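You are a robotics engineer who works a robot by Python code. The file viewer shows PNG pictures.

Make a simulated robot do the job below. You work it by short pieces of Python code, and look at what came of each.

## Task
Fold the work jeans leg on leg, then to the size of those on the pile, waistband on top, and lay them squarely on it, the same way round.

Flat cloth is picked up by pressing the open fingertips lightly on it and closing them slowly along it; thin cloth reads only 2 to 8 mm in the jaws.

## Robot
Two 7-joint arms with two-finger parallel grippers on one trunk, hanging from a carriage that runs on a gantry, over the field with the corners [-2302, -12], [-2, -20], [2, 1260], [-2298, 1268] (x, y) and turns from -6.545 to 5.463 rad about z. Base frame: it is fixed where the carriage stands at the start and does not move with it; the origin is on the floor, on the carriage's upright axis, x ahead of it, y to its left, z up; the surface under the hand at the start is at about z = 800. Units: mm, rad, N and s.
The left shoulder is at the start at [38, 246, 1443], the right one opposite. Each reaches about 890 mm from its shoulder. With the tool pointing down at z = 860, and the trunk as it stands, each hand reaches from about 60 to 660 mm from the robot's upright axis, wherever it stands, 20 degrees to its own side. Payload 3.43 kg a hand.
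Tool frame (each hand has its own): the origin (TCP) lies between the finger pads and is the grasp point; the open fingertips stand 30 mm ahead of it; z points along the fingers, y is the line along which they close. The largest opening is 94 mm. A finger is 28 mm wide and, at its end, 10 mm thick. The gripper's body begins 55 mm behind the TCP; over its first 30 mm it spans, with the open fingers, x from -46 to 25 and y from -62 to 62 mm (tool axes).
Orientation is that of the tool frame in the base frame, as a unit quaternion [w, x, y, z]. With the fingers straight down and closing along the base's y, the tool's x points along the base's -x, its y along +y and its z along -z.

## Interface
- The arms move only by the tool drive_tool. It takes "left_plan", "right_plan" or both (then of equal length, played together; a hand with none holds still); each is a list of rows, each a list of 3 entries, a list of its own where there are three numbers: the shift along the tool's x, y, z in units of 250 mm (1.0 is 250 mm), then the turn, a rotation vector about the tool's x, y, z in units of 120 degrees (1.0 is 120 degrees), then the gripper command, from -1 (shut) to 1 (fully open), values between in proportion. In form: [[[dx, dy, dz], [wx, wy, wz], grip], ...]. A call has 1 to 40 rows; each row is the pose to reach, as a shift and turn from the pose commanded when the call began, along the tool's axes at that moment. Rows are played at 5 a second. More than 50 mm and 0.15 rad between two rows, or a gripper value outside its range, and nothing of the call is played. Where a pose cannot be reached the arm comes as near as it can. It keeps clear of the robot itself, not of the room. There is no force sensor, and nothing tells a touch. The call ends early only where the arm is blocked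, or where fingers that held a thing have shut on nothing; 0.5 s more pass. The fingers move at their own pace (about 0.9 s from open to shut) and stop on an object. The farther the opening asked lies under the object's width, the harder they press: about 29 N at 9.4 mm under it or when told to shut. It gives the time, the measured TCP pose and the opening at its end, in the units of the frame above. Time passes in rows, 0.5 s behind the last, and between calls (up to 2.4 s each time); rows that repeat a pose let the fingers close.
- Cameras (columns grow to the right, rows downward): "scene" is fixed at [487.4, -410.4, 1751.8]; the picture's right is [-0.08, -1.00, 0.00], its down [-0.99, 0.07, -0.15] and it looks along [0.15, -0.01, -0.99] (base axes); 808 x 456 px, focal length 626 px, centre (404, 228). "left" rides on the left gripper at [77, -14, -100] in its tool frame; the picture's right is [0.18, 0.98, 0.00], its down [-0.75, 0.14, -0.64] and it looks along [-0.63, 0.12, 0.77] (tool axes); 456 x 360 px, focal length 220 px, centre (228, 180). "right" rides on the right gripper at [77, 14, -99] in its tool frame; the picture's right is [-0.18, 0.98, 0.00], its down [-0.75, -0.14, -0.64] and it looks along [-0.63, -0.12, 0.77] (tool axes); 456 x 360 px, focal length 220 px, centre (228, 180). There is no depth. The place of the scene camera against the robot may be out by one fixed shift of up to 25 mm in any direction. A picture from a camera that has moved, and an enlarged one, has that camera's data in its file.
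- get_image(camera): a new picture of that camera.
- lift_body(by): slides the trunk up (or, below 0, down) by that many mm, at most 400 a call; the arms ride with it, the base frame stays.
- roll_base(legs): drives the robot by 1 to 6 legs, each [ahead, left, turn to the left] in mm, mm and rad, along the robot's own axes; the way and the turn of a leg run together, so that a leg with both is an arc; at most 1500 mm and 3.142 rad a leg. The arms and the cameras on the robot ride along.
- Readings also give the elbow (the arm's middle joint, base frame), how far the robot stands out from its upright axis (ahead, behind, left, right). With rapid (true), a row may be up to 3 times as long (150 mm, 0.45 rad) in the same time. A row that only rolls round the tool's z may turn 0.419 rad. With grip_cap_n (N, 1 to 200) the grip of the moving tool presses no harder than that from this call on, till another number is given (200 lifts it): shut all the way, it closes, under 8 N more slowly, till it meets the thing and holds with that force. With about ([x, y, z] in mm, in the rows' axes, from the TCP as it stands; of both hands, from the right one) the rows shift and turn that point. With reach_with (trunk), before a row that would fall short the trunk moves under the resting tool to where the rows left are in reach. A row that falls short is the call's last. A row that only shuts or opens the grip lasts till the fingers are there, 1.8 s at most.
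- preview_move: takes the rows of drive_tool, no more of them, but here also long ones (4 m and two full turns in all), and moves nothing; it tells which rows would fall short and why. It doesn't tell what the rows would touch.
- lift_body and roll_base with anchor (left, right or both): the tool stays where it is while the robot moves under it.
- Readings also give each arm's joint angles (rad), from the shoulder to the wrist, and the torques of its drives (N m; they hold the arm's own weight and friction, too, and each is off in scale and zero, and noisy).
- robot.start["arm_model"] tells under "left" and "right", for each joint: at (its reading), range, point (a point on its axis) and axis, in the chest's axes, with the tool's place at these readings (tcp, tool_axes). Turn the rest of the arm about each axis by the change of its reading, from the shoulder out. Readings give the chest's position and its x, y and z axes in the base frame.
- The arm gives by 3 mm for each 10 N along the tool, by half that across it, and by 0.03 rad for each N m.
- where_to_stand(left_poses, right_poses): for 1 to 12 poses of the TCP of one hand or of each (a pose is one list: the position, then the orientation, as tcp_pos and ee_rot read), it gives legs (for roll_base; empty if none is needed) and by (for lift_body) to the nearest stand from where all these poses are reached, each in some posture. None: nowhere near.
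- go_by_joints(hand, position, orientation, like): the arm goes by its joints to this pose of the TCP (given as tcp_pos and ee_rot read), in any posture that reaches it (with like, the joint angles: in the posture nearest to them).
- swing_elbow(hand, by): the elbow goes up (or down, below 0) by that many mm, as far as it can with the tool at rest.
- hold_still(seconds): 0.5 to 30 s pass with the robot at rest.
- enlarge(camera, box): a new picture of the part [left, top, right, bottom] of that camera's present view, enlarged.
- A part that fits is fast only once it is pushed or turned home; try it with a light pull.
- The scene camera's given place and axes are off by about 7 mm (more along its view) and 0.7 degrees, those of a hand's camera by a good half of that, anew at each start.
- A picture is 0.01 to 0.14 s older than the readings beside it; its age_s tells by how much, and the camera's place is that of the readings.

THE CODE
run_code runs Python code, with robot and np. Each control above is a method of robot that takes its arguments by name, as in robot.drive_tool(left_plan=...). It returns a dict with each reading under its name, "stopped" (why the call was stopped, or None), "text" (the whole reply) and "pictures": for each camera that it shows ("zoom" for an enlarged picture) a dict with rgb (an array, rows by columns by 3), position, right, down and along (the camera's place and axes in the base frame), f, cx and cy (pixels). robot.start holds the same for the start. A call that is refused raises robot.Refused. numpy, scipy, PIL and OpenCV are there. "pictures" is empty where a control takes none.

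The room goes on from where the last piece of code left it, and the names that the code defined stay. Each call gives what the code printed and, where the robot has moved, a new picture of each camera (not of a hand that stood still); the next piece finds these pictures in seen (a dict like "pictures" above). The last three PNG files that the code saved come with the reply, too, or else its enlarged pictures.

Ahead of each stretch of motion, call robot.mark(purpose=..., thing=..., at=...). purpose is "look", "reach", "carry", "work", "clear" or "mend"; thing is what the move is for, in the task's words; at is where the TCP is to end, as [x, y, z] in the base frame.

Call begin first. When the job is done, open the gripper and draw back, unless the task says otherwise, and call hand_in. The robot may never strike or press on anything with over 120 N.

Request:
begin()

```text
The code runs in /workdir/runs/start0.
time: 0.0
left_tcp_pos: [532.5, -45.6, 1080.3]
left_ee_rot: [0.0, 0.0, 1.0, 0.0]
left_grip_width: 94.0
left_joint angles: [0.586, -0.262, -0.586, 1.255, 0.396, -1.906, 0.248]
left_joint torques: [16.15, -8.08, 2.05, 7.86, -0.05, 0.09, -0.13]
left_elbow: [239.0, 142.0, 1189.0]
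right_tcp_pos: [257.7, -414.1, 1084.5]
right_ee_rot: [-0.059, 0.001, 0.998, 0.0]
right_grip_width: 94.0
right_joint angles: [1.719, 1.543, -2.077, 2.258, -1.379, -0.145, 2.272]
right_joint torques: [8.21, -1.7, 7.4, 2.74, -0.11, 0.13, 0.02]
right_elbow: [77.0, -584.0, 1433.0]
trunk travel left (down, up): [-596.0, 185.0]
robot x, y, heading: [0.4, -0.2, 0.001]
stands out: [580.0, 90.0, 320.0, 660.0]
chest position: [-1.6, -0.0, 1442.8]
chest axes: [[1.0, 0.0, 0.0], [0.0, 1.0, 0.0], [0.0, 0.0, 1.0]]
at 0 s; pictures: scene, right, left
```

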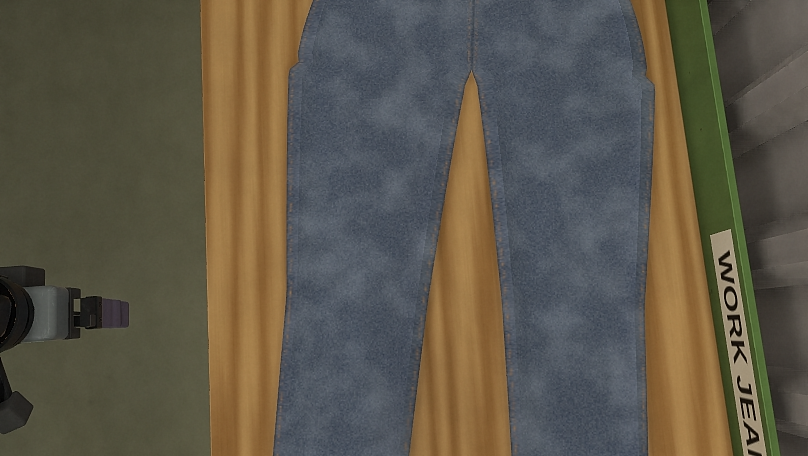

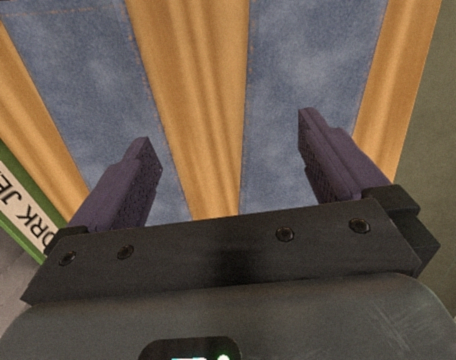

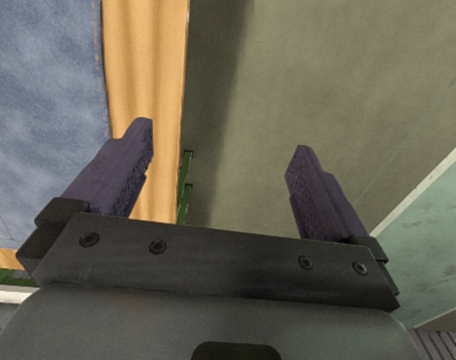

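```python
s=robot.start
for k,v in s.items():
    if k=='pictures':
        for c,p in v.items():
            print(c,{a:(b if a!='rgb' else b.shape) for a,b in p.items()})
    else: print(k,v)
print([m for m in dir(robot) if not m.startswith('_')])
import os; print(os.listdir('.'))
```

```text
stopped None
text time: 0.0
left_tcp_pos: [532.5, -45.6, 1080.3]
left_ee_rot: [0.0, 0.0, 1.0, 0.0]
left_grip_width: 94.0
left_joint angles: [0.586, -0.262, -0.586, 1.255, 0.396, -1.906, 0.248]
left_joint torques: [16.15, -8.08, 2.05, 7.86, -0.05, 0.09, -0.13]
left_elbow: [239.0, 142.0, 1189.0]
right_tcp_pos: [257.7, -414.1, 1084.5]
right_ee_rot: [-0.059, 0.001, 0.998, 0.0]
right_grip_width: 94.0
right_joint angles: [1.719, 1.543, -2.077, 2.258, -1.379, -0.145, 2.272]
right_joint torques: [8.21, -1.7, 7.4, 2.74, -0.11, 0.13, 0.02]
right_elbow: [77.0, -584.0, 1433.0]
trunk travel left (down, up): [-596.0, 185.0]
robot x, y, heading: [0.4, -0.2, 0.001]
stands out: [580.0, 90.0, 320.0, 660.0]
chest position: [-1.6, -0.0, 1442.8]
chest axes: [[1.0, 0.0, 0.0], [0.0, 1.0, 0.0], [0.0, 0.0, 1.0]]
time 0.0
left_tcp_pos [532.5, -45.6, 1080.3]
left_ee_rot [0.0, 0.0, 1.0, 0.0]
left_grip_width 94.0
left_joint angles [0.586, -0.262, -0.586, 1.255, 0.396, -1.906, 0.248]
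left_joint torques [16.15, -8.08, 2.05, 7.86, -0.05, 0.09, -0.13]
left_elbow [239.0, 142.0, 1189.0]
right_tcp_pos [257.7, -414.1, 1084.5]
right_ee_rot [-0.059, 0.001, 0.998, 0.0]
right_grip_width 94.0
right_joint angles [1.719, 1.543, -2.077, 2.258, -1.379, -0.145, 2.272]
right_joint torques [8.21, -1.7, 7.4, 2.74, -0.11, 0.13, 0.02]
right_elbow [77.0, -584.0, 1433.0]
trunk travel left (down, up) [-596.0, 185.0]
robot x, y, heading [0.4, -0.2, 0.001]
stands out [580.0, 90.0, 320.0, 660.0]
chest position [-1.6, -0.0, 1442.8]
chest axes [[1.0, 0.0, 0.0], [0.0, 1.0, 0.0], [0.0, 0.0, 1.0]]
scene {'position': array([ 487.4, -410.4, 1751.8]), 'right': array([-0.0757, -0.9971,  0.    ]), 'down': array([-0.9857,  0.0748, -0.1511]), 'along': array([ 0.1507, -0.0114, -0.9885]), 'f': 626.4, 'cx': 404.0, 'cy': 228.0, 'age_s': 0.058, 'rgb': (456, 808, 3)}
right {'position': array([ 193.3, -399.6, 1191.9]), 'right': array([ 0.1839,  0.9827, -0.0221]), 'down': array([ 0.8234, -0.1417,  0.5495]), 'along': array([ 0.5369, -0.1192, -0.8352]), 'f': 219.5, 'cx': 228.0, 'cy': 180.0, 'age_s': 0.031, 'rgb': (360, 456, 3)}
left {'position': array([ 455.6,  -60.3, 1180.5]), 'right': array([-1.842e-01,  9.829e-01, -7.000e-04]), 'down': array([0.7534, 0.1415, 0.6421]), 'along': array([ 0.6312,  0.1178, -0.7666]), 'f': 219.5, 'cx': 228.0, 'cy': 180.0, 'age_s': 0.051, 'rgb': (360, 456, 3)}
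arm_model {'left': {'at': [0.5873, -0.26232, -0.58626, 1.25507, 0.39619, -1.90555, 0.24853], 'range': [[-1.15192, 2.96706], [-0.40143, 2.56563], [-2.56563, 2.56563], [0.03491, 2.51327], [-1.46608, 1.46608], [-2.00713, 2.00713], [-3.00197, 3.00197]], 'point': [[40.0, 173.2, 0.0], [40.0, 246.2, 0.0], [94.4, 219.8, -81.7], [240.5, 141.6, -254.2], [462.6, -27.5, -198.1], [534.2, -45.6, -172.4], [534.2, -45.6, -227.4]], 'axis': [[0.0, -1.0, 0.0], [0.8325, 0.0, 0.5541], [-0.5351, 0.2594, 0.804], [-0.5803, -0.8045, -0.1266], [-0.318, 0.0807, 0.9446], [-0.2459, -0.9693, 0.0], [0.0005, -0.0002, 1.0]], 'slides': [False, False, False, False, False, False, False], 'tcp': [534.1, -45.6, -362.4], 'tool_axes': [[-1.0, 0.0, 0.0005], [0.0, 1.0, 0.0002], [-0.0005, 0.0002, -1.0]]}, 'right': {'at': [1.71967, 1.542, -2.07729, 2.25811, -1.37933, -0.14539, 2.27207], 'range': [[-1.15192, 2.96706], [-0.40143, 2.56563], [-2.56563, 2.56563], [0.03491, 2.51327], [-1.46608, 1.46608], [-2.00713, 2.00713], [-3.00197, 3.00197]], 'point': [[40.0, -173.2, 0.0], [40.0, -246.2, 0.0], [42.9, -347.8, 0.5], [78.9, -584.1, -9.5], [297.9, -422.7, -93.7], [281.6, -414.1, -169.6], [275.1, -414.1, -224.2]], 'axis': [[0.0, -1.0, 0.0], [0.1483, 0.0, -0.9889], [0.0285, -0.9996, 0.0043], [0.3498, 0.014, 0.9367], [0.6161, -0.7567, -0.2188], [0.7594, 0.6443, -0.0901], [-0.1177, -0.0001, -0.9931]], 'slides': [False, False, False, False, False, False, False], 'tcp': [259.2, -414.1, -358.3], 'tool_axes': [[-0.9931, 0.0011, 0.1177], [0.0011, 1.0, -0.0002], [-0.1177, -0.0001, -0.9931]]}}
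['Refused', 'start']
['now.json', '.link', '.new', '.mark', '.shown', 'printed.txt', 'pics']
at 0 s; pictures: none, as the robot has not moved
```

```python
from PIL import Image, ImageDraw
import cv2
from scipy.spatial.transform import Rotation as Rot
def ray(p,u,v):
    d=np.array(p['along'])+np.array(p['right'])*(u-p['cx'])/p['f']+np.array(p['down'])*(v-p['cy'])/p['f']
    return d
def bp(p,u,v,z=800):
    d=ray(p,u,v); o=np.array(p['position']); return o+d*(z-o[2])/d[2]
def proj(p,X):
    d=np.array(X,float)-np.array(p['position']); a=d@np.array(p['along'])
    return np.array([p['cx']+p['f']*(d@np.array(p['right']))/a, p['cy']+p['f']*(d@np.array(p['down']))/a])
def save(p,name,k=2):
    im=Image.fromarray(p['rgb']); im=im.resize((int(im.width*k),int(im.height*k)),Image.LANCZOS); im.save(name)
P0=robot.start['pictures']
for c in P0: save(P0[c],f'{c}0.png',2)
sc=P0['scene']
for uv in [(0,0),(808,0),(0,456),(808,456),(471,70),(289,68),(654,82),(201,0),(211,455),(667,0),(735,455),(274,455),(410,455),(512,455),(648,455)]:
    print(uv,bp(sc,*uv).round())
```

```text
(0, 0) [1057.  206.  800.]
(808, 0) [  957. -1105.   800.]
(0, 456) [342. 191. 800.]
(808, 456) [ 253. -983.  800.]
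(471, 70) [ 879. -548.  800.]
(289, 68) [ 905. -258.  800.]
(654, 82) [ 837. -837.  800.]
(201, 0) [1032. -120.  800.]
(211, 455) [ 320. -116.  800.]
(667, 0) [ 974. -877.  800.]
(735, 455) [ 263. -877.  800.]
(274, 455) [ 313. -207.  800.]
(410, 455) [ 298. -405.  800.]
(512, 455) [ 287. -553.  800.]
(648, 455) [ 272. -750.  800.]
at 0 s; pictures: scene0.png, right0.png, left0.png
```

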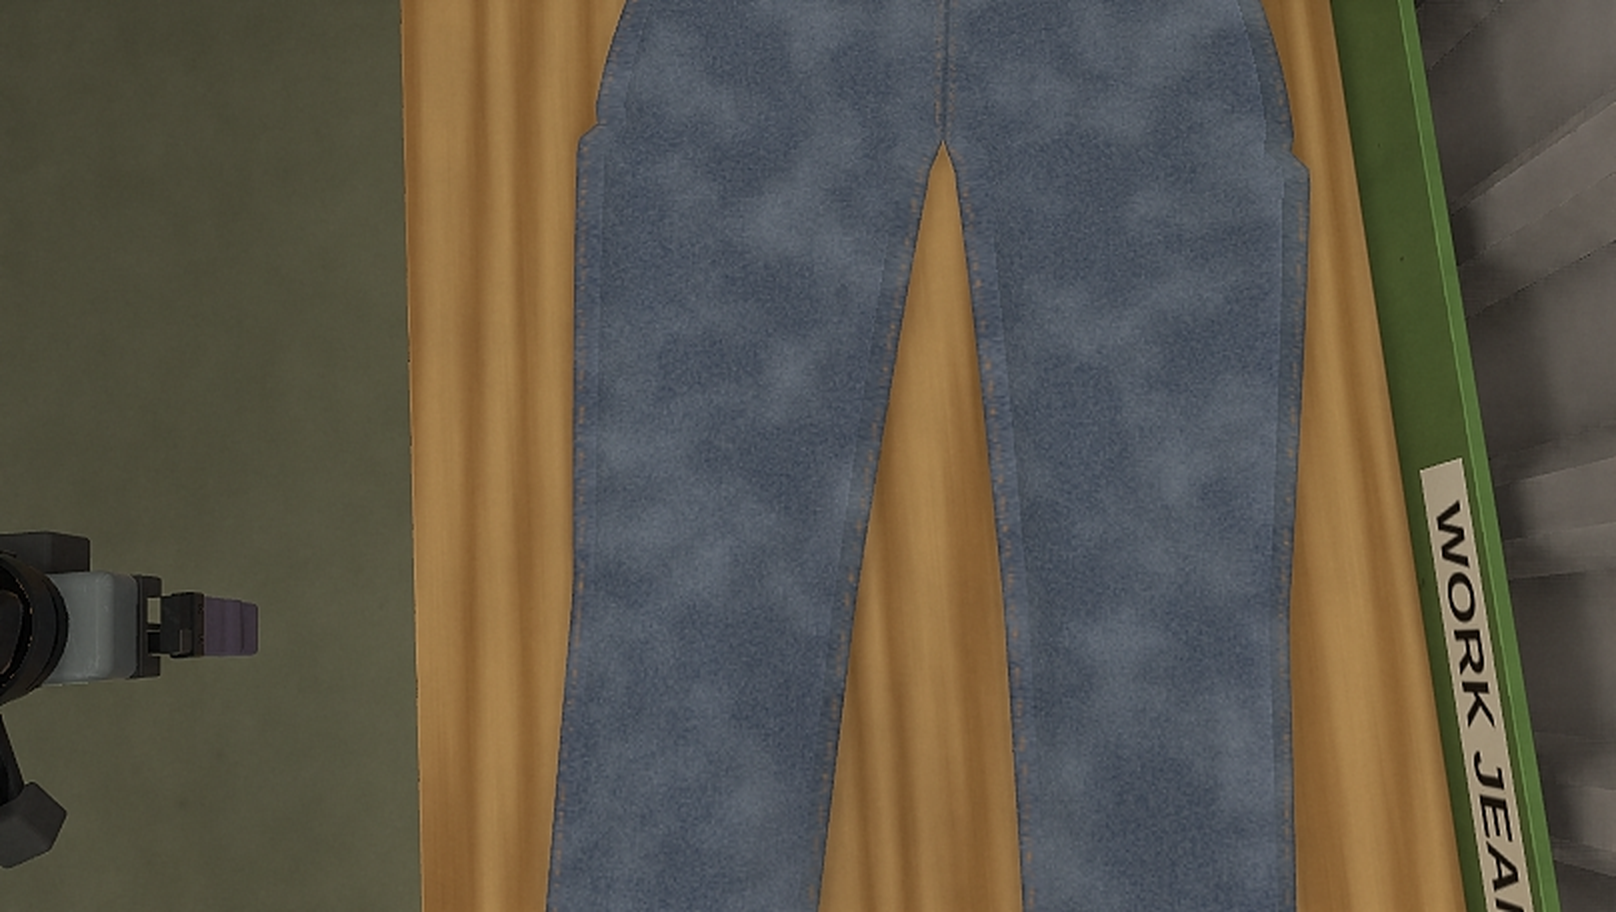

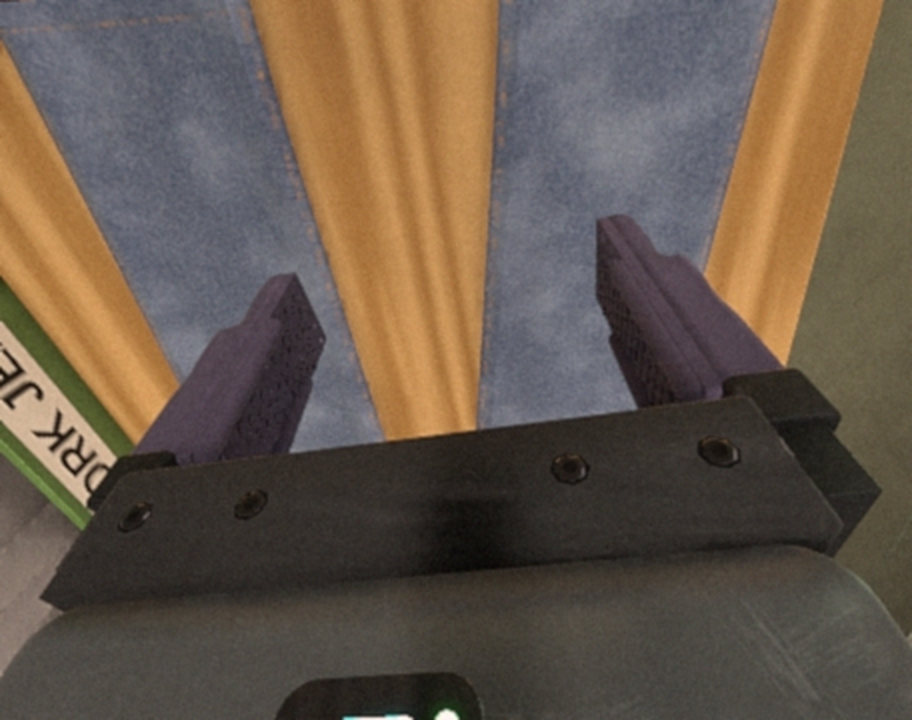

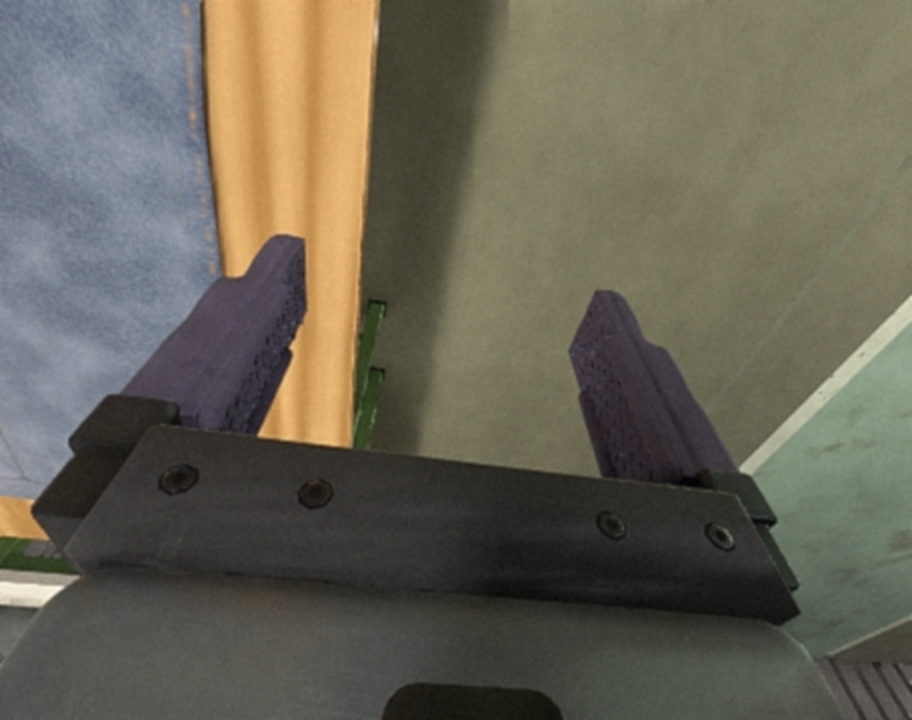

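```python
for p in [[1100,-550,830],[1000,-300,830],[900,-300,830],[800,-300,830],[600,-700,830],[200,-700,830],[-500,-500,830]]:
    for h in ['left_poses','right_poses']:
        try:
            r=robot.where_to_stand(**{h:[p+[0,0,1,0]]}); print(p,h,r['text'])
        except Exception as e: print(p,h,'ERR',e)
L=P0['left'];R=P0['right']
for uv in [(0,248),(16,250),(0,268),(25,270),(187,0),(176,222),(100,0),(110,135)]: print('L',uv,bp(L,*uv).round())
for uv in [(0,15),(122,7),(0,25),(250,0),(388,0),(440,0),(0,138),(65,222)]: print('R',uv,bp(R,*uv).round())
```

```text
[1100, -550, 830] left_poses legs: None
by: None
[1100, -550, 830] right_poses legs: None
by: None
[1000, -300, 830] left_poses legs: None
by: None
[1000, -300, 830] right_poses legs: None
by: None
[900, -300, 830] left_poses legs: None
by: None
[900, -300, 830] right_poses legs: None
by: None
[800, -300, 830] left_poses legs: [[-0.1, -16.6, 0.0], [0.0, 0.0, -1.571]]
by: -400.0
[800, -300, 830] right_poses legs: [[-0.1, -16.6, 0.0], [0.0, 0.0, 1.047]]
by: -400.0
[600, -700, 830] left_poses legs: None
by: None
[600, -700, 830] right_poses legs: [[-0.1, -16.6, 0.0], [0.0, 0.0, 0.524]]
by: -400.0
[200, -700, 830] left_poses legs: [[-0.1, -16.6, 0.0], [0.0, 0.0, -1.571]]
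by: -400.0
[200, -700, 830] right_poses legs: []
by: -200.0
[-500, -500, 830] left_poses legs: [[-71.9, -16.4, 0.0], [0.0, 0.0, 1.571]]
by: -300.0
[-500, -500, 830] right_poses legs: [[-146.9, -16.1, 0.0]]
by: -100.0
L (0, 248) [1164. -637.  800.]
L (16, 250) [1167. -594.  800.]
L (0, 268) [1297. -694.  800.]
L (25, 270) [1296. -615.  800.]
L (187, 0) [ 470. -114.  800.]
L (176, 222) [ 940. -112.  800.]
L (100, 0) [ 491. -228.  800.]
L (110, 135) [ 700. -247.  800.]
R (0, 15) [ 106. -730.  800.]
R (122, 7) [ 131. -550.  800.]
R (0, 25) [ 116. -739.  800.]
R (250, 0) [ 157. -371.  800.]
R (388, 0) [ 192. -185.  800.]
R (440, 0) [ 205. -116.  800.]
R (0, 138) [ 274. -875.  800.]
R (65, 222) [ 500. -881.  800.]
at 0 s; pictures: scene
```

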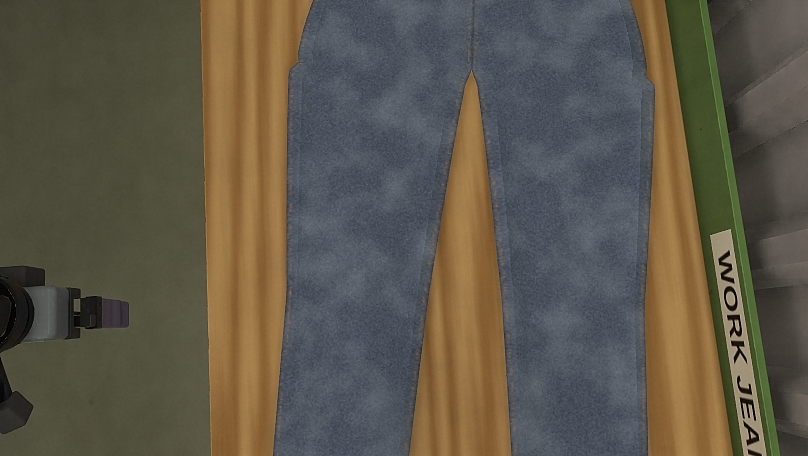

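```python
a=robot.enlarge(camera='right',box=[0,0,152,120])
b=robot.enlarge(camera='left',box=[0,180,152,300])
c=robot.enlarge(camera='scene',box=[560,100,808,380])
```

```text
at 0 s; pictures: 017_zoom.png, 018_zoom.png, 019_zoom.png
```

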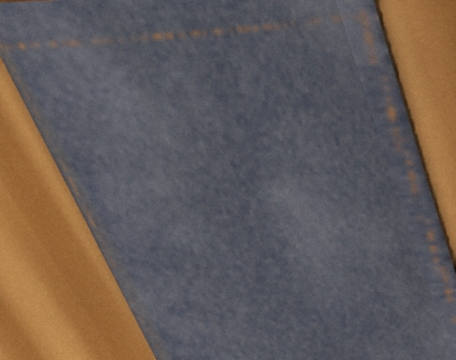

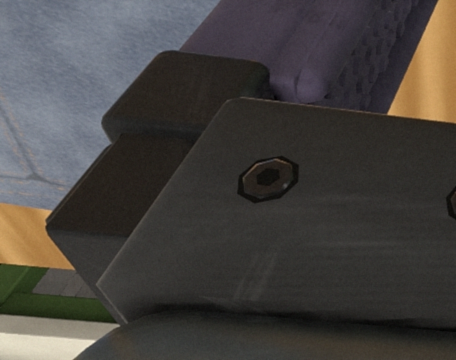

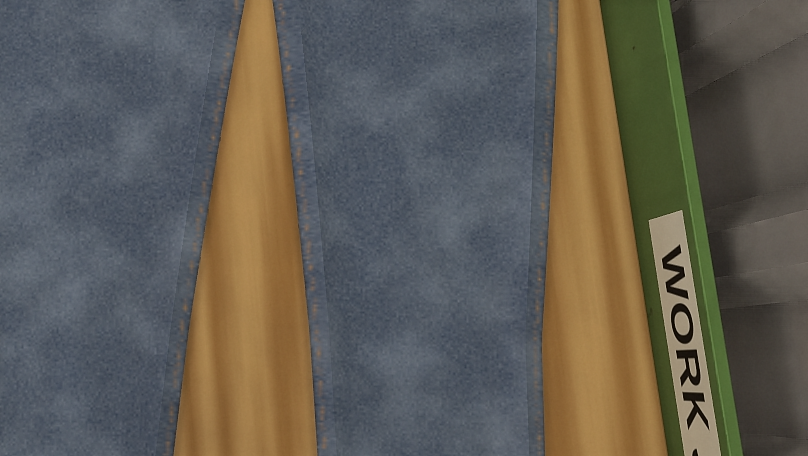

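```python
robot.mark(purpose="look", thing="the pile and the work jeans", at=[-200,-444,1084])
r=robot.roll_base(legs=[[0,0,-1.0]])
print(r['text'])
```

```text
time: 2.8
left_tcp_pos: [237.7, -479.6, 1080.3]
left_ee_rot: [0.0, 0.489, 0.872, 0.001]
left_grip_width: 94.0
left_joint angles: [0.588, -0.262, -0.588, 1.255, 0.396, -1.906, 0.25]
left_joint torques: [15.29, -7.9, 1.9, 7.15, -0.06, 0.19, -0.15]
left_elbow: [245.0, -132.0, 1189.0]
right_tcp_pos: [-220.0, -437.1, 1084.5]
right_ee_rot: [-0.051, 0.489, 0.871, 0.029]
right_grip_width: 94.0
right_joint angles: [1.719, 1.543, -2.077, 2.258, -1.379, -0.147, 2.271]
right_joint torques: [8.26, -2.37, 7.29, 2.4, -0.21, 0.18, 0.08]
right_elbow: [-459.0, -372.0, 1433.0]
trunk travel left (down, up): [-596.0, 185.0]
robot x, y, heading: [-0.8, -1.5, -1.022]
stands out: [580.0, 90.0, 320.0, 660.0]
chest position: [-1.7, -0.0, 1442.8]
chest axes: [[0.5213, -0.8533, -0.0001], [0.8533, 0.5213, -0.0002], [0.0002, 0.0, 1.0]]
at 3 s; pictures: scene, right, left
```

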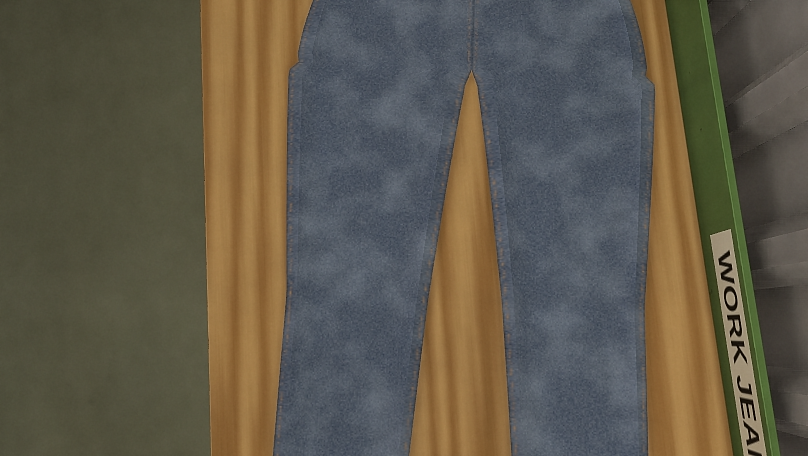

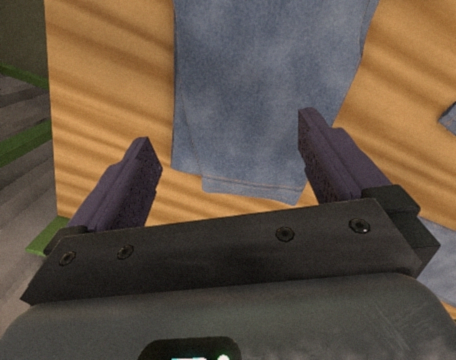

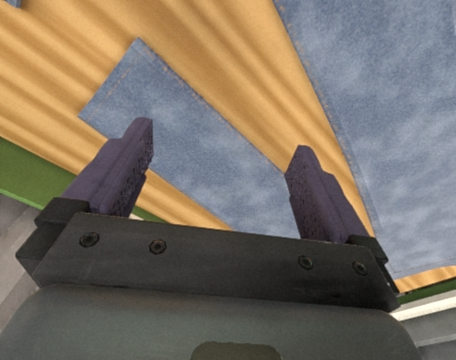

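```python
P1={k:v for k,v in seen.items()}
R=P1['right'];L=P1['left']
def ortho(p,z,x0,x1,y0,y1,s=1.0):
    # top view: columns = +x to the right, rows = -y downward
    xs=np.arange(x0,x1,1/s); ys=np.arange(y1,y0,-1/s)
    X,Y=np.meshgrid(xs,ys); D=np.stack([X,Y,np.full_like(X,z)],-1)-np.array(p['position'])
    a=D@np.array(p['along']); u=p['cx']+p['f']*(D@np.array(p['right']))/a; v=p['cy']+p['f']*(D@np.array(p['down']))/a
    u[a<=1]=-99
    return cv2.remap(np.ascontiguousarray(p['rgb']),(u-0.5).astype(np.float32),(v-0.5).astype(np.float32),cv2.INTER_CUBIC)
def grid(img,x0,x1,y0,y1,s=1.0,step=100):
    im=Image.fromarray(img); d=ImageDraw.Draw(im,'RGBA')
    for x in range(int(np.ceil(x0/step)*step),int(x1),step):
        d.line([((x-x0)*s,0),((x-x0)*s,im.height)],fill=(255,255,255,70)); d.text(((x-x0)*s+2,2),str(x),fill=(255,255,0))
    for y in range(int(np.ceil(y0/step)*step),int(y1),step):
        d.line([(0,(y1-y)*s),(im.width,(y1-y)*s)],fill=(255,255,255,70)); d.text((2,(y1-y)*s+2),str(y),fill=(255,255,0))
    return im
def top(p,z,box,name,s=1.0,step=100):
    im=grid(ortho(p,z,*box,s),*box,s,step); im.save(name); return im
save(R,'r1.png',2.5)
top(R,800,(-700,400,-1000,0),'r1o.png')
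top(L,800,(-200,1300,-1000,0),'l1o.png')
```

```text
at 3 s; pictures: r1.png, r1o.png, l1o.png
```

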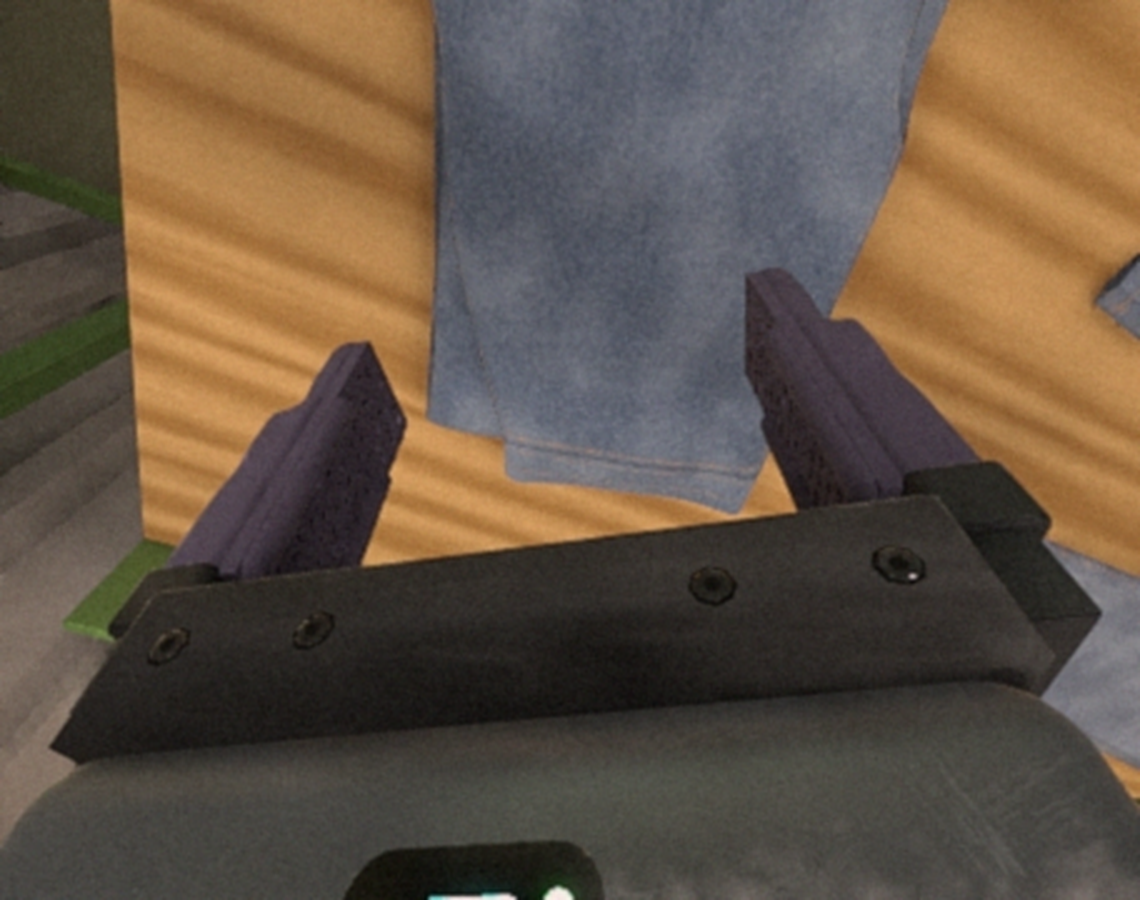

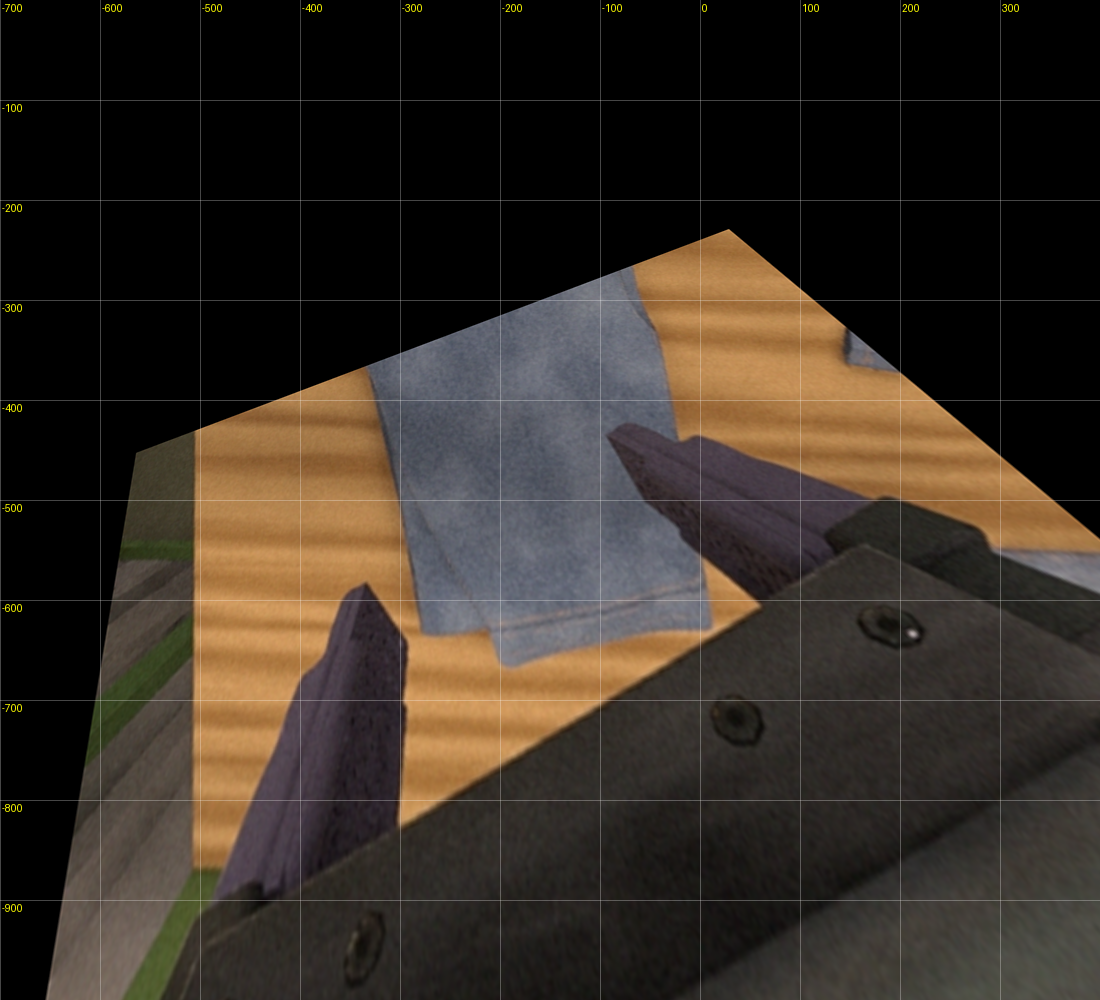

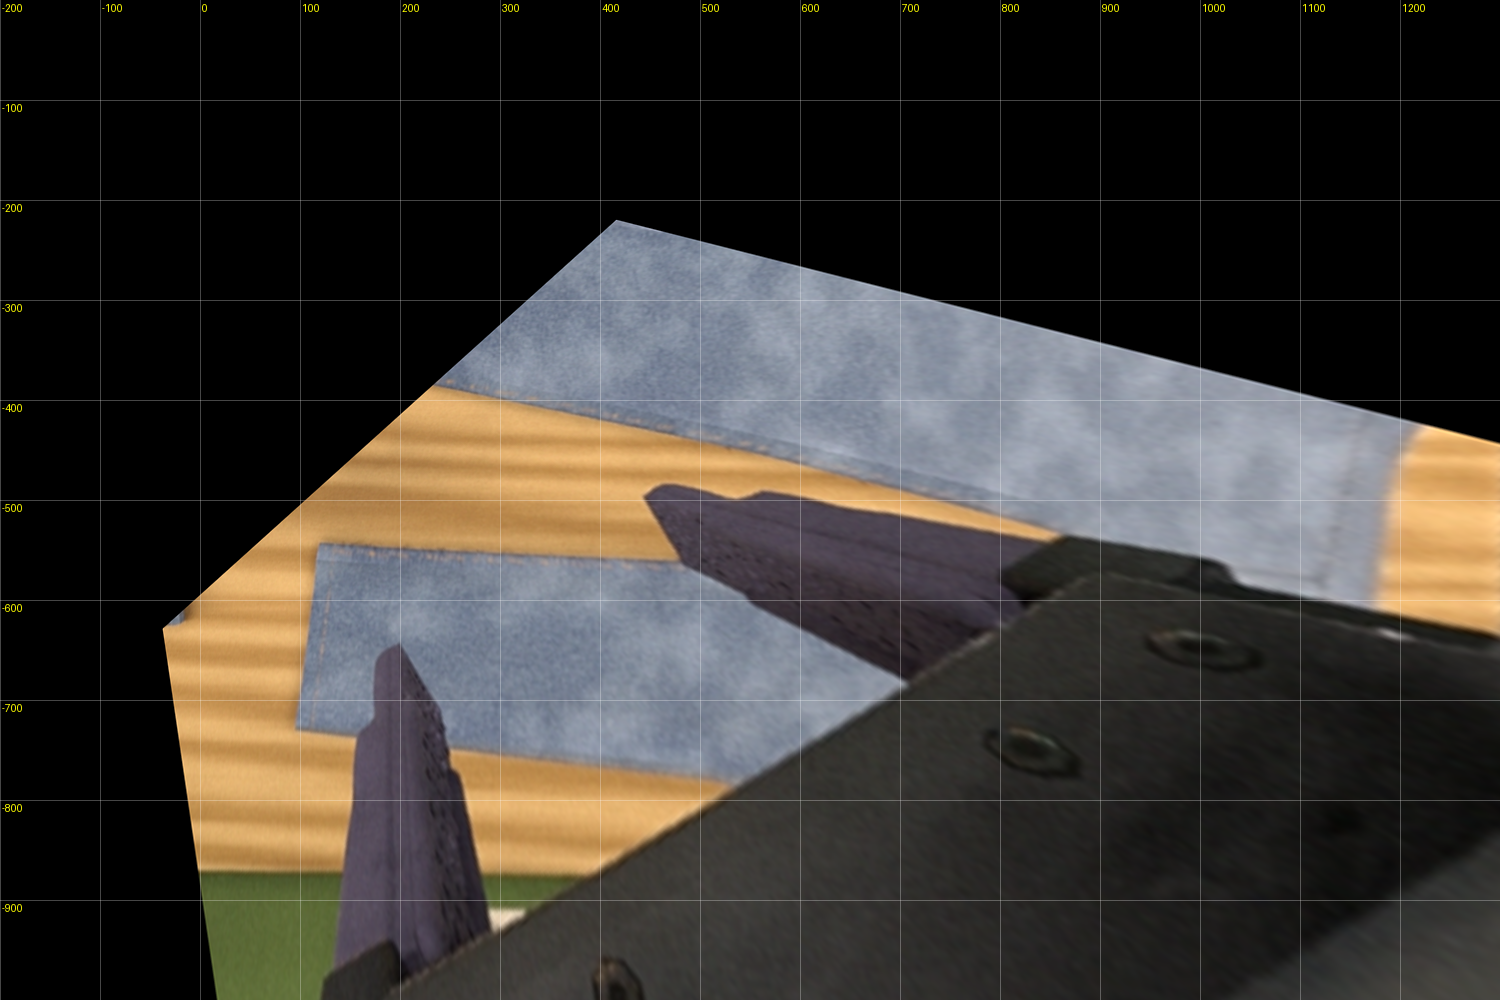

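```python
from scipy.spatial.transform import Slerp
from scipy.interpolate import PchipInterpolator, CubicSpline
R0=Rot.from_matrix(np.diag([-1.,1,-1]))
def q2R(q): return Rot.from_quat([q[1],q[2],q[3],q[0]])
def R2q(R):
    x,y,z,w=R.as_quat(); return [float(w),float(x),float(y),float(z)]
def ori(yaw,pitch=0,roll=0):
    """yaw deg: where the camera looks; pitch>0: fingers point ahead (along yaw); roll>0: fingers point to the left of yaw"""
    return Rot.from_euler('z',yaw,degrees=True)*Rot.from_euler('y',-pitch,degrees=True)*Rot.from_euler('x',roll,degrees=True)*R0
ST={'r':r}
CMD={}
def sync(r,hands=('left','right')):
    ST['r']=r
    for h in hands:
        CMD[h]=[np.array(r[h+'_tcp_pos'],float),q2R(r[h+'_ee_rot']),CMD[h][2] if h in CMD else 1.0]
sync(r)
def g(mm): return float(np.clip(mm/47.0-1,-1,1))
def rows(h,poses):
    p0,Rc,_=CMD[h]; out=[]
    for p,R,gr in poses:
        out.append([(Rc.inv().apply(np.array(p,float)-p0)/250).tolist(),((Rc.inv()*R).as_rotvec()/np.radians(120)).tolist(),float(gr)])
    return out
def path(h,wps,n,ease=True,start=None):
    """smooth path from the commanded pose through waypoints [(p,R,grip)], n rows"""
    W=[start or CMD[h]]+list(wps)
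    P=np.array([w[0] for w in W],float); Rs=Rot.concatenate([w[1] for w in W]); G=np.array([w[2] for w in W],float)
    d=[max(np.linalg.norm(P[i+1]-P[i]),(Rs[i].inv()*Rs[i+1]).magnitude()*300,1e-3) for i in range(len(W)-1)]
    s=np.r_[0,np.cumsum(d)]; s/=s[-1]
    t=np.arange(1,n+1)/n
    if ease: t=0.45*t+0.55*(3*t**2-2*t**3)
    t=np.clip(t,0,1)
    Pp=PchipInterpolator(s,P)(t); Rr=Slerp(s,Rs)(t); Gg=np.interp(t,s,G)
    return [(Pp[i],Rr[i],Gg[i]) for i in range(n)]
def steps(h,poses):
    W=[CMD[h]]+list(poses)
    return (round(max(np.linalg.norm(np.array(W[i+1][0])-W[i][0]) for i in range(len(poses))),1), round(max((W[i][1].inv()*W[i+1][1]).magnitude() for i in range(len(poses))),3))
def prev(left=None,right=None):
    kw={}
    if left: kw['left_plan']=rows('left',left); print('L step',steps('left',left))
    if right: kw['right_plan']=rows('right',right); print('R step',steps('right',right))
    o=robot.preview_move(**kw); print(o['text']); return o
def brief(r):
    print('t',r['time'],'stopped',r['stopped'],'base',r['robot x, y, heading'],'chest',r['chest position'])
    for h in ('left','right'):
        print(h,r[h+'_tcp_pos'],'cmd',CMD[h][0].round(1),'dang',round((CMD[h][1].inv()*q2R(r[h+'_ee_rot'])).magnitude(),3),'w',r[h+'_grip_width'],'elbow',r[h+'_elbow'],'\n   q',r[h+'_joint angles'],'\n   tq',r[h+'_joint torques'])
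def go(left=None,right=None,**kw):
    if left: kw['left_plan']=rows('left',left)
    if right: kw['right_plan']=rows('right',right)
    r=robot.drive_tool(**kw); ST['r']=r
    if left: CMD['left']=[np.array(left[-1][0],float),left[-1][1],left[-1][2]]
    if right: CMD['right']=[np.array(right[-1][0],float),right[-1][1],right[-1][2]]
    brief(r)
    extra=[l for l in r['text'].split('\n') if not l.startswith(('time','left_','right_','trunk travel','robot x','stands','chest'))]
    if extra: print('EXTRA',extra)
    return r
print(ori(-58.56).as_quat(), CMD['left'][1].as_quat(), ori(0,20,0).apply([0,0,1]), ori(0,0,20).apply([0,0,1]))
Lp=path('left',[([200,-260,1060],ori(-97),1)],8)
Rp=path('right',[([-190,-235,1130],ori(-80,-8),1)],8)
o=prev(Lp,Rp); print(o.keys())
```

```text
[0.48907801 0.87224005 0.         0.        ] [0.48912083 0.87221546 0.00100025 0.        ] [ 0.34202014  0.         -0.93969262] [ 0.          0.34202014 -0.93969262]
L step (np.float64(35.2), 0.105)
R step (np.float64(32.9), 0.059)
left hand would fall short: row 2, 3, 4, 5, 6, 7, 8 (row 2: the arm would meet the robot's body; short by 14.0 mm and 0.035 rad; another posture of the arm reaches the last pose; with reach_with the robot looks for a place from which the rows are in reach)
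right hand would fall short: row 4, 5, 6, 7, 8 (row 4: joint 4, 5 at its end (1 is at the shoulder); short by 28.0 mm and 0.052 rad; the last pose is in reach with the trunk moved by 150.0 mm; with reach_with the robot looks for a place from which the rows are in reach)
dict_keys(['stopped', 'text', 'left hand would fall short', 'right hand would fall short', 'pictures'])
at 3 s; pictures: scene
```

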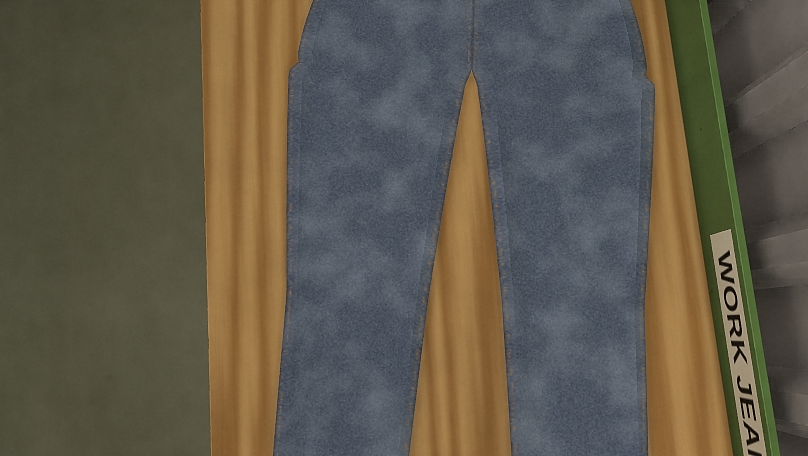

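```python
from scipy.optimize import least_squares
AM=robot.start['arm_model']
def rodr(a,t):
    K=np.array([[0,-a[2],a[1]],[a[2],0,-a[0]],[-a[1],a[0],0]]); return np.eye(3)+np.sin(t)*K+(1-np.cos(t))*K@K
MM={h:dict(at=np.array(AM[h]['at']),rng=np.array(AM[h]['range']),pt=np.array(AM[h]['point']),ax=np.array([np.array(a)/np.linalg.norm(a) for a in AM[h]['axis']]),tcp=np.array(AM[h]['tcp']),T=np.array(AM[h]['tool_axes']).T) for h in AM}
def fk(h,q):
    m=MM[h]; R=np.eye(3); t=np.zeros(3); pts=[]; axs=[]
    for i in range(7):
        pts.append(R@m['pt'][i]+t); axs.append(R@m['ax'][i])
        Ri=rodr(m['ax'][i],q[i]-m['at'][i]); ti=m['pt'][i]-Ri@m['pt'][i]
        t=R@ti+t; R=R@Ri
    return R@m['tcp']+t,R@m['T'],np.array(pts),np.array(axs)
def ik(h,p,R,base,q0,w=0.3,it=60,marg=0.03):
    """base=(x,y,heading,chest z); damped LS from q0"""
    Rz=rodr([0,0,1],base[2]); o=np.array([base[0],base[1],base[3]])
    pl=Rz.T@(np.array(p,float)-o); Rl=Rz.T@R.as_matrix(); q=np.array(q0,float); lo=MM[h]['rng'][:,0]+marg; hi=MM[h]['rng'][:,1]-marg
    for k in range(it):
        t,T,pts,axs=fk(h,q)
        e=np.r_[(pl-t)/300,Rot.from_matrix(Rl@T.T).as_rotvec()]
        if np.linalg.norm(e)<5e-4: break
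        J=np.vstack([np.cross(axs,t-pts).T/300,axs.T]); free=np.ones(7)
        for _ in range(3):
            Jf=J*free; dq=Jf.T@np.linalg.solve(Jf@Jf.T+2e-3*np.eye(6),e)
            bad=((q+dq<lo)&(q<=lo+1e-6))|((q+dq>hi)&(q>=hi-1e-6))
            if not bad.any(): break
            free[bad]=0
        n=np.abs(dq).max()
        if n>0.3: dq*=0.3/n
        q=np.clip(q+dq,lo,hi)
    t,T,pts,axs=fk(h,q)
    return q,np.linalg.norm(pl-t),Rot.from_matrix(Rl@T.T).magnitude(),(Rz@pts.T).T+o
def iks(h,p,R,base,n=25,seed=0):
    rs=np.random.RandomState(seed); out=[]
    for k in range(n):
        q0=MM[h]['rng'][:,0]+rs.rand(7)*(MM[h]['rng'][:,1]-MM[h]['rng'][:,0])
        q,e,a,pts=ik(h,p,R,base,q0)
        if e<1 and a<0.005: out.append((q,pts))
    return out
def curbase(r=None):
    r=r or ST['r']; b=r['robot x, y, heading']; return (b[0],b[1],b[2],r['chest position'][2])
for h in ('left','right'):
    t,T,pts,axs=fk(h,np.zeros(7)); print(h,t.round(),T.round(2)); print(pts.round()); print(axs.round(2))
    q,e,a,pts=ik(h,CMD[h][0],CMD[h][1],curbase(),r[h+'_joint angles']); print(q.round(2),e,a,pts[3].round())
```

```text
left [  40.  246. -890.] [[-1.  0. -0.]
 [ 0.  1.  0.]
 [ 0.  0. -1.]]
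[[  40.  173.    0.]
 [  40.  246.    0.]
 [  40.  246. -102.]
 [  71.  246. -339.]
 [  40.  246. -622.]
 [  40.  246. -700.]
 [  40.  246. -755.]]
[[ 0. -1.  0.]
 [ 1.  0. -0.]
 [ 0.  0.  1.]
 [ 0. -1.  0.]
 [ 1.  0. -0.]
 [-0. -1.  0.]
 [ 0. -0.  1.]]
[ 0.58 -0.26 -0.59  1.26  0.4  -1.91  0.25] 0.007243642155607281 2.6322419678789398e-05 [ 245. -132. 1188.]
right [  40. -246. -890.] [[-1.  0. -0.]
 [ 0.  1.  0.]
 [ 0.  0. -1.]]
[[  40. -173.    0.]
 [  40. -246.    0.]
 [  40. -246. -102.]
 [  71. -246. -339.]
 [  40. -246. -622.]
 [  40. -246. -700.]
 [  40. -246. -755.]]
[[ 0. -1.  0.]
 [-1.  0.  0.]
 [ 0.  0. -1.]
 [-0. -1. -0.]
 [-1.  0.  0.]
 [-0. -1. -0.]
 [-0.  0. -1.]]
[ 1.72  1.55 -2.08  2.26 -1.38 -0.15  2.27] 0.010421042335380932 9.216335680376805e-06 [-459. -372. 1433.]
at 3 s; pictures: none, as the robot has not moved
```

```python
CAMT={}
for h in ('left','right'):
    p=P1[h]; Rt=CMD[h][1].inv()
    CAMT[h]=dict(position=Rt.apply(p['position']-CMD[h][0]),right=Rt.apply(p['right']),down=Rt.apply(p['down']),along=Rt.apply(p['along']))
def cam(h,p,R):
    c=CAMT[h]; return dict(position=np.array(p)+R.apply(c['position']),right=R.apply(c['right']),down=R.apply(c['down']),along=R.apply(c['along']),f=219.5,cx=228,cy=180)
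corn=[(-385,-175,830),(-110,-115,830),(-280,-635,830),(0,-620,830)]
def pv(h,poses):
    o=robot.preview_move(**{h+'_plan':rows(h,poses)}); return o['text']
for p,o in [([-240,-330,1100],(-75,-22,0)),([-280,-300,1084],(-70,-15,0)),([-300,-260,1084],(-70,-8,0)),([-250,-300,1040],(-75,-22,0)),([-200,-380,1150],(-75,-28,0)),([-330,-230,1084],(-65,0,0)),([-400,-230,1084],(-50,5,0)),([-400,-330,1084],(-20,5,0))]:
    c=cam('right',p,ori(*o)); print(p,o,[proj(c,x).round().tolist() for x in corn]); print('   ',pv('right',path('right',[(p,ori(*o),1)],6)))
```

```text
[-240, -330, 1100] (-75, -22, 0) [[155.0, 18.0], [346.0, -17.0], [206.0, 269.0], [337.0, 279.0]]
    every row is in reach
[-280, -300, 1084] (-70, -15, 0) [[176.0, 3.0], [392.0, -12.0], [208.0, 262.0], [330.0, 277.0]]
    right hand would fall short: row 6 (row 6: joint 4, 5 at its end (1 is at the shoulder); short by 14.0 mm and 0.017 rad; the last pose is in reach with the trunk moved by 50.0 mm; with reach_with the robot looks for a place from which the rows are in reach)
[-300, -260, 1084] (-70, -8, 0) [[180.0, 12.0], [400.0, -2.0], [213.0, 252.0], [324.0, 262.0]]
    right hand would fall short: row 4, 5, 6 (row 4: joint 4, 5 at its end (1 is at the shoulder); short by 30.0 mm and 0.035 rad; the last pose is in reach with the trunk moved by 50.0 mm; with reach_with the robot looks for a place from which the rows are in reach)
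[-250, -300, 1040] (-75, -22, 0) [[145.0, 27.0], [370.0, -13.0], [205.0, 303.0], [351.0, 316.0]]
    every row is in reach
[-200, -380, 1150] (-75, -28, 0) [[154.0, 21.0], [311.0, -8.0], [194.0, 253.0], [321.0, 264.0]]
    every row is in reach
[-330, -230, 1084] (-65, 0, 0) [[196.0, 8.0], [414.0, 18.0], [208.0, 234.0], [307.0, 246.0]]
    right hand would fall short: row 3, 4, 5, 6 (row 3: joint 4, 5 at its end (1 is at the shoulder); short by 20.0 mm and 0.017 rad; the last pose is in reach with the trunk moved by 100.0 mm; with reach_with the robot looks for a place from which the rows are in reach)
[-400, -230, 1084] (-50, 5, 0) [[256.0, 12.0], [425.0, 79.0], [191.0, 220.0], [277.0, 242.0]]
    right hand would fall short: row 4, 5, 6 (row 4: joint 4, 5 at its end (1 is at the shoulder); short by 55.0 mm and 0.052 rad; another posture of the arm reaches the last pose; with reach_with the robot looks for a place from which the rows are in reach)
[-400, -330, 1084] (-20, 5, 0) [[342.0, -14.0], [404.0, 133.0], [135.0, 181.0], [211.0, 236.0]]
    every row is in reach
at 3 s; pictures: scene
```

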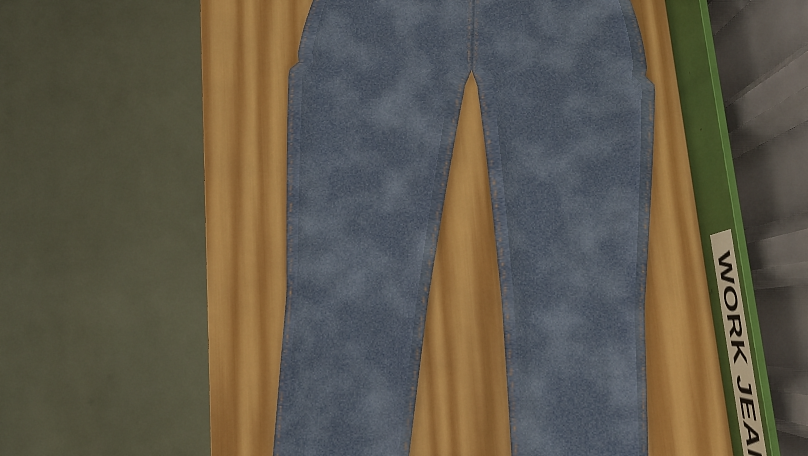

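```python
tgt=([-215,-335,1120],ori(-66,-30,0),1)
c=cam('right',tgt[0],tgt[1]); print([proj(c,x).round().tolist() for x in corn])
Rp=path('right',[tgt],6); t=pv('right',Rp); print(t,steps('right',Rp))
if 'every row' in t:
    robot.mark(purpose="look", thing="the pile", at=tgt[0])
    r=go(right=Rp)
    P2=r['pictures']; print(P2.keys())
    save(P2['right'],'r2.png',2.5); top(P2['right'],800,(-600,400,-800,0),'r2o.png')
```

```text
[[173.0, 36.0], [339.0, 37.0], [176.0, 278.0], [305.0, 310.0]]
every row is in reach (np.float64(22.4), 0.088)
t 4.6 stopped None base [-0.8, -1.5, -1.02] chest [-1.5, -0.1, 1446.1]
left [238.4, -479.4, 1080.3] cmd [ 237.7 -479.6 1080.3] dang 0.002 w 94.0 elbow [243.0, -130.0, 1191.0] 
   q [0.581, -0.265, -0.576, 1.253, 0.37, -1.895, 0.267] 
   tq [15.64, -8.26, 1.87, 7.9, -0.15, 0.17, -0.14]
right [-214.6, -335.6, 1119.8] cmd [-215. -335. 1120.] dang 0.003 w 94.0 elbow [-422.0, -412.0, 1460.0] 
   q [1.969, 1.367, -2.377, 2.377, -1.47, 0.222, 2.637] 
   tq [9.1, -4.05, 6.0, 2.87, -0.55, 0.61, -0.04]
EXTRA ["right joints allow a turn about the tool's z of: [0.349, -5.585]"]
dict_keys([])
Traceback (most recent call last):
  File "code10", line 9, in <module>
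    save(P2['right'],'r2.png',2.5); top(P2['right'],800,(-600,400,-800,0),'r2o.png')
         ~~^^^^^^^^^
KeyError: 'right'
at 5 s; pictures: scene, right
```

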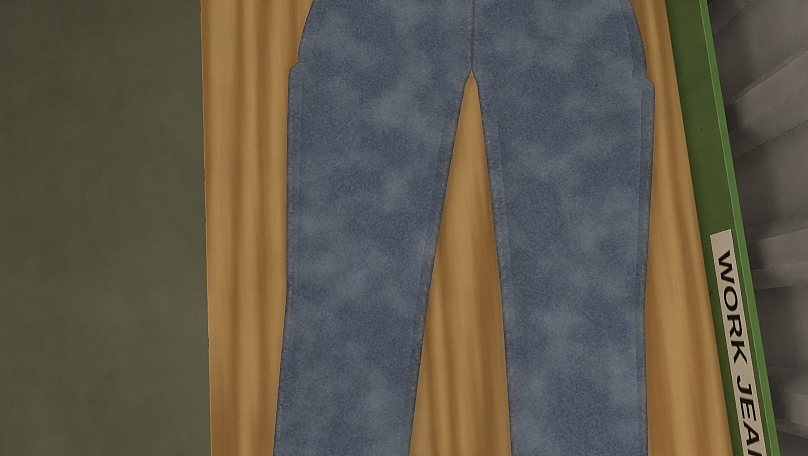

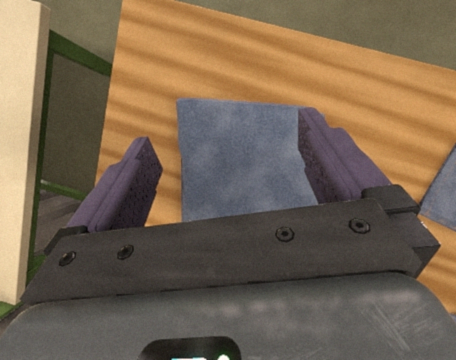

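```python
P2=dict(seen)
save(P2['right'],'r2.png',2.5); top(P2['right'],800,(-600,400,-800,0),'r2o.png')
z=robot.enlarge(camera='right',box=[160,80,340,230]); save(z['pictures']['zoom'],'r2z.png',2)
```

```text
at 5 s; pictures: r2.png, r2o.png, r2z.png
```

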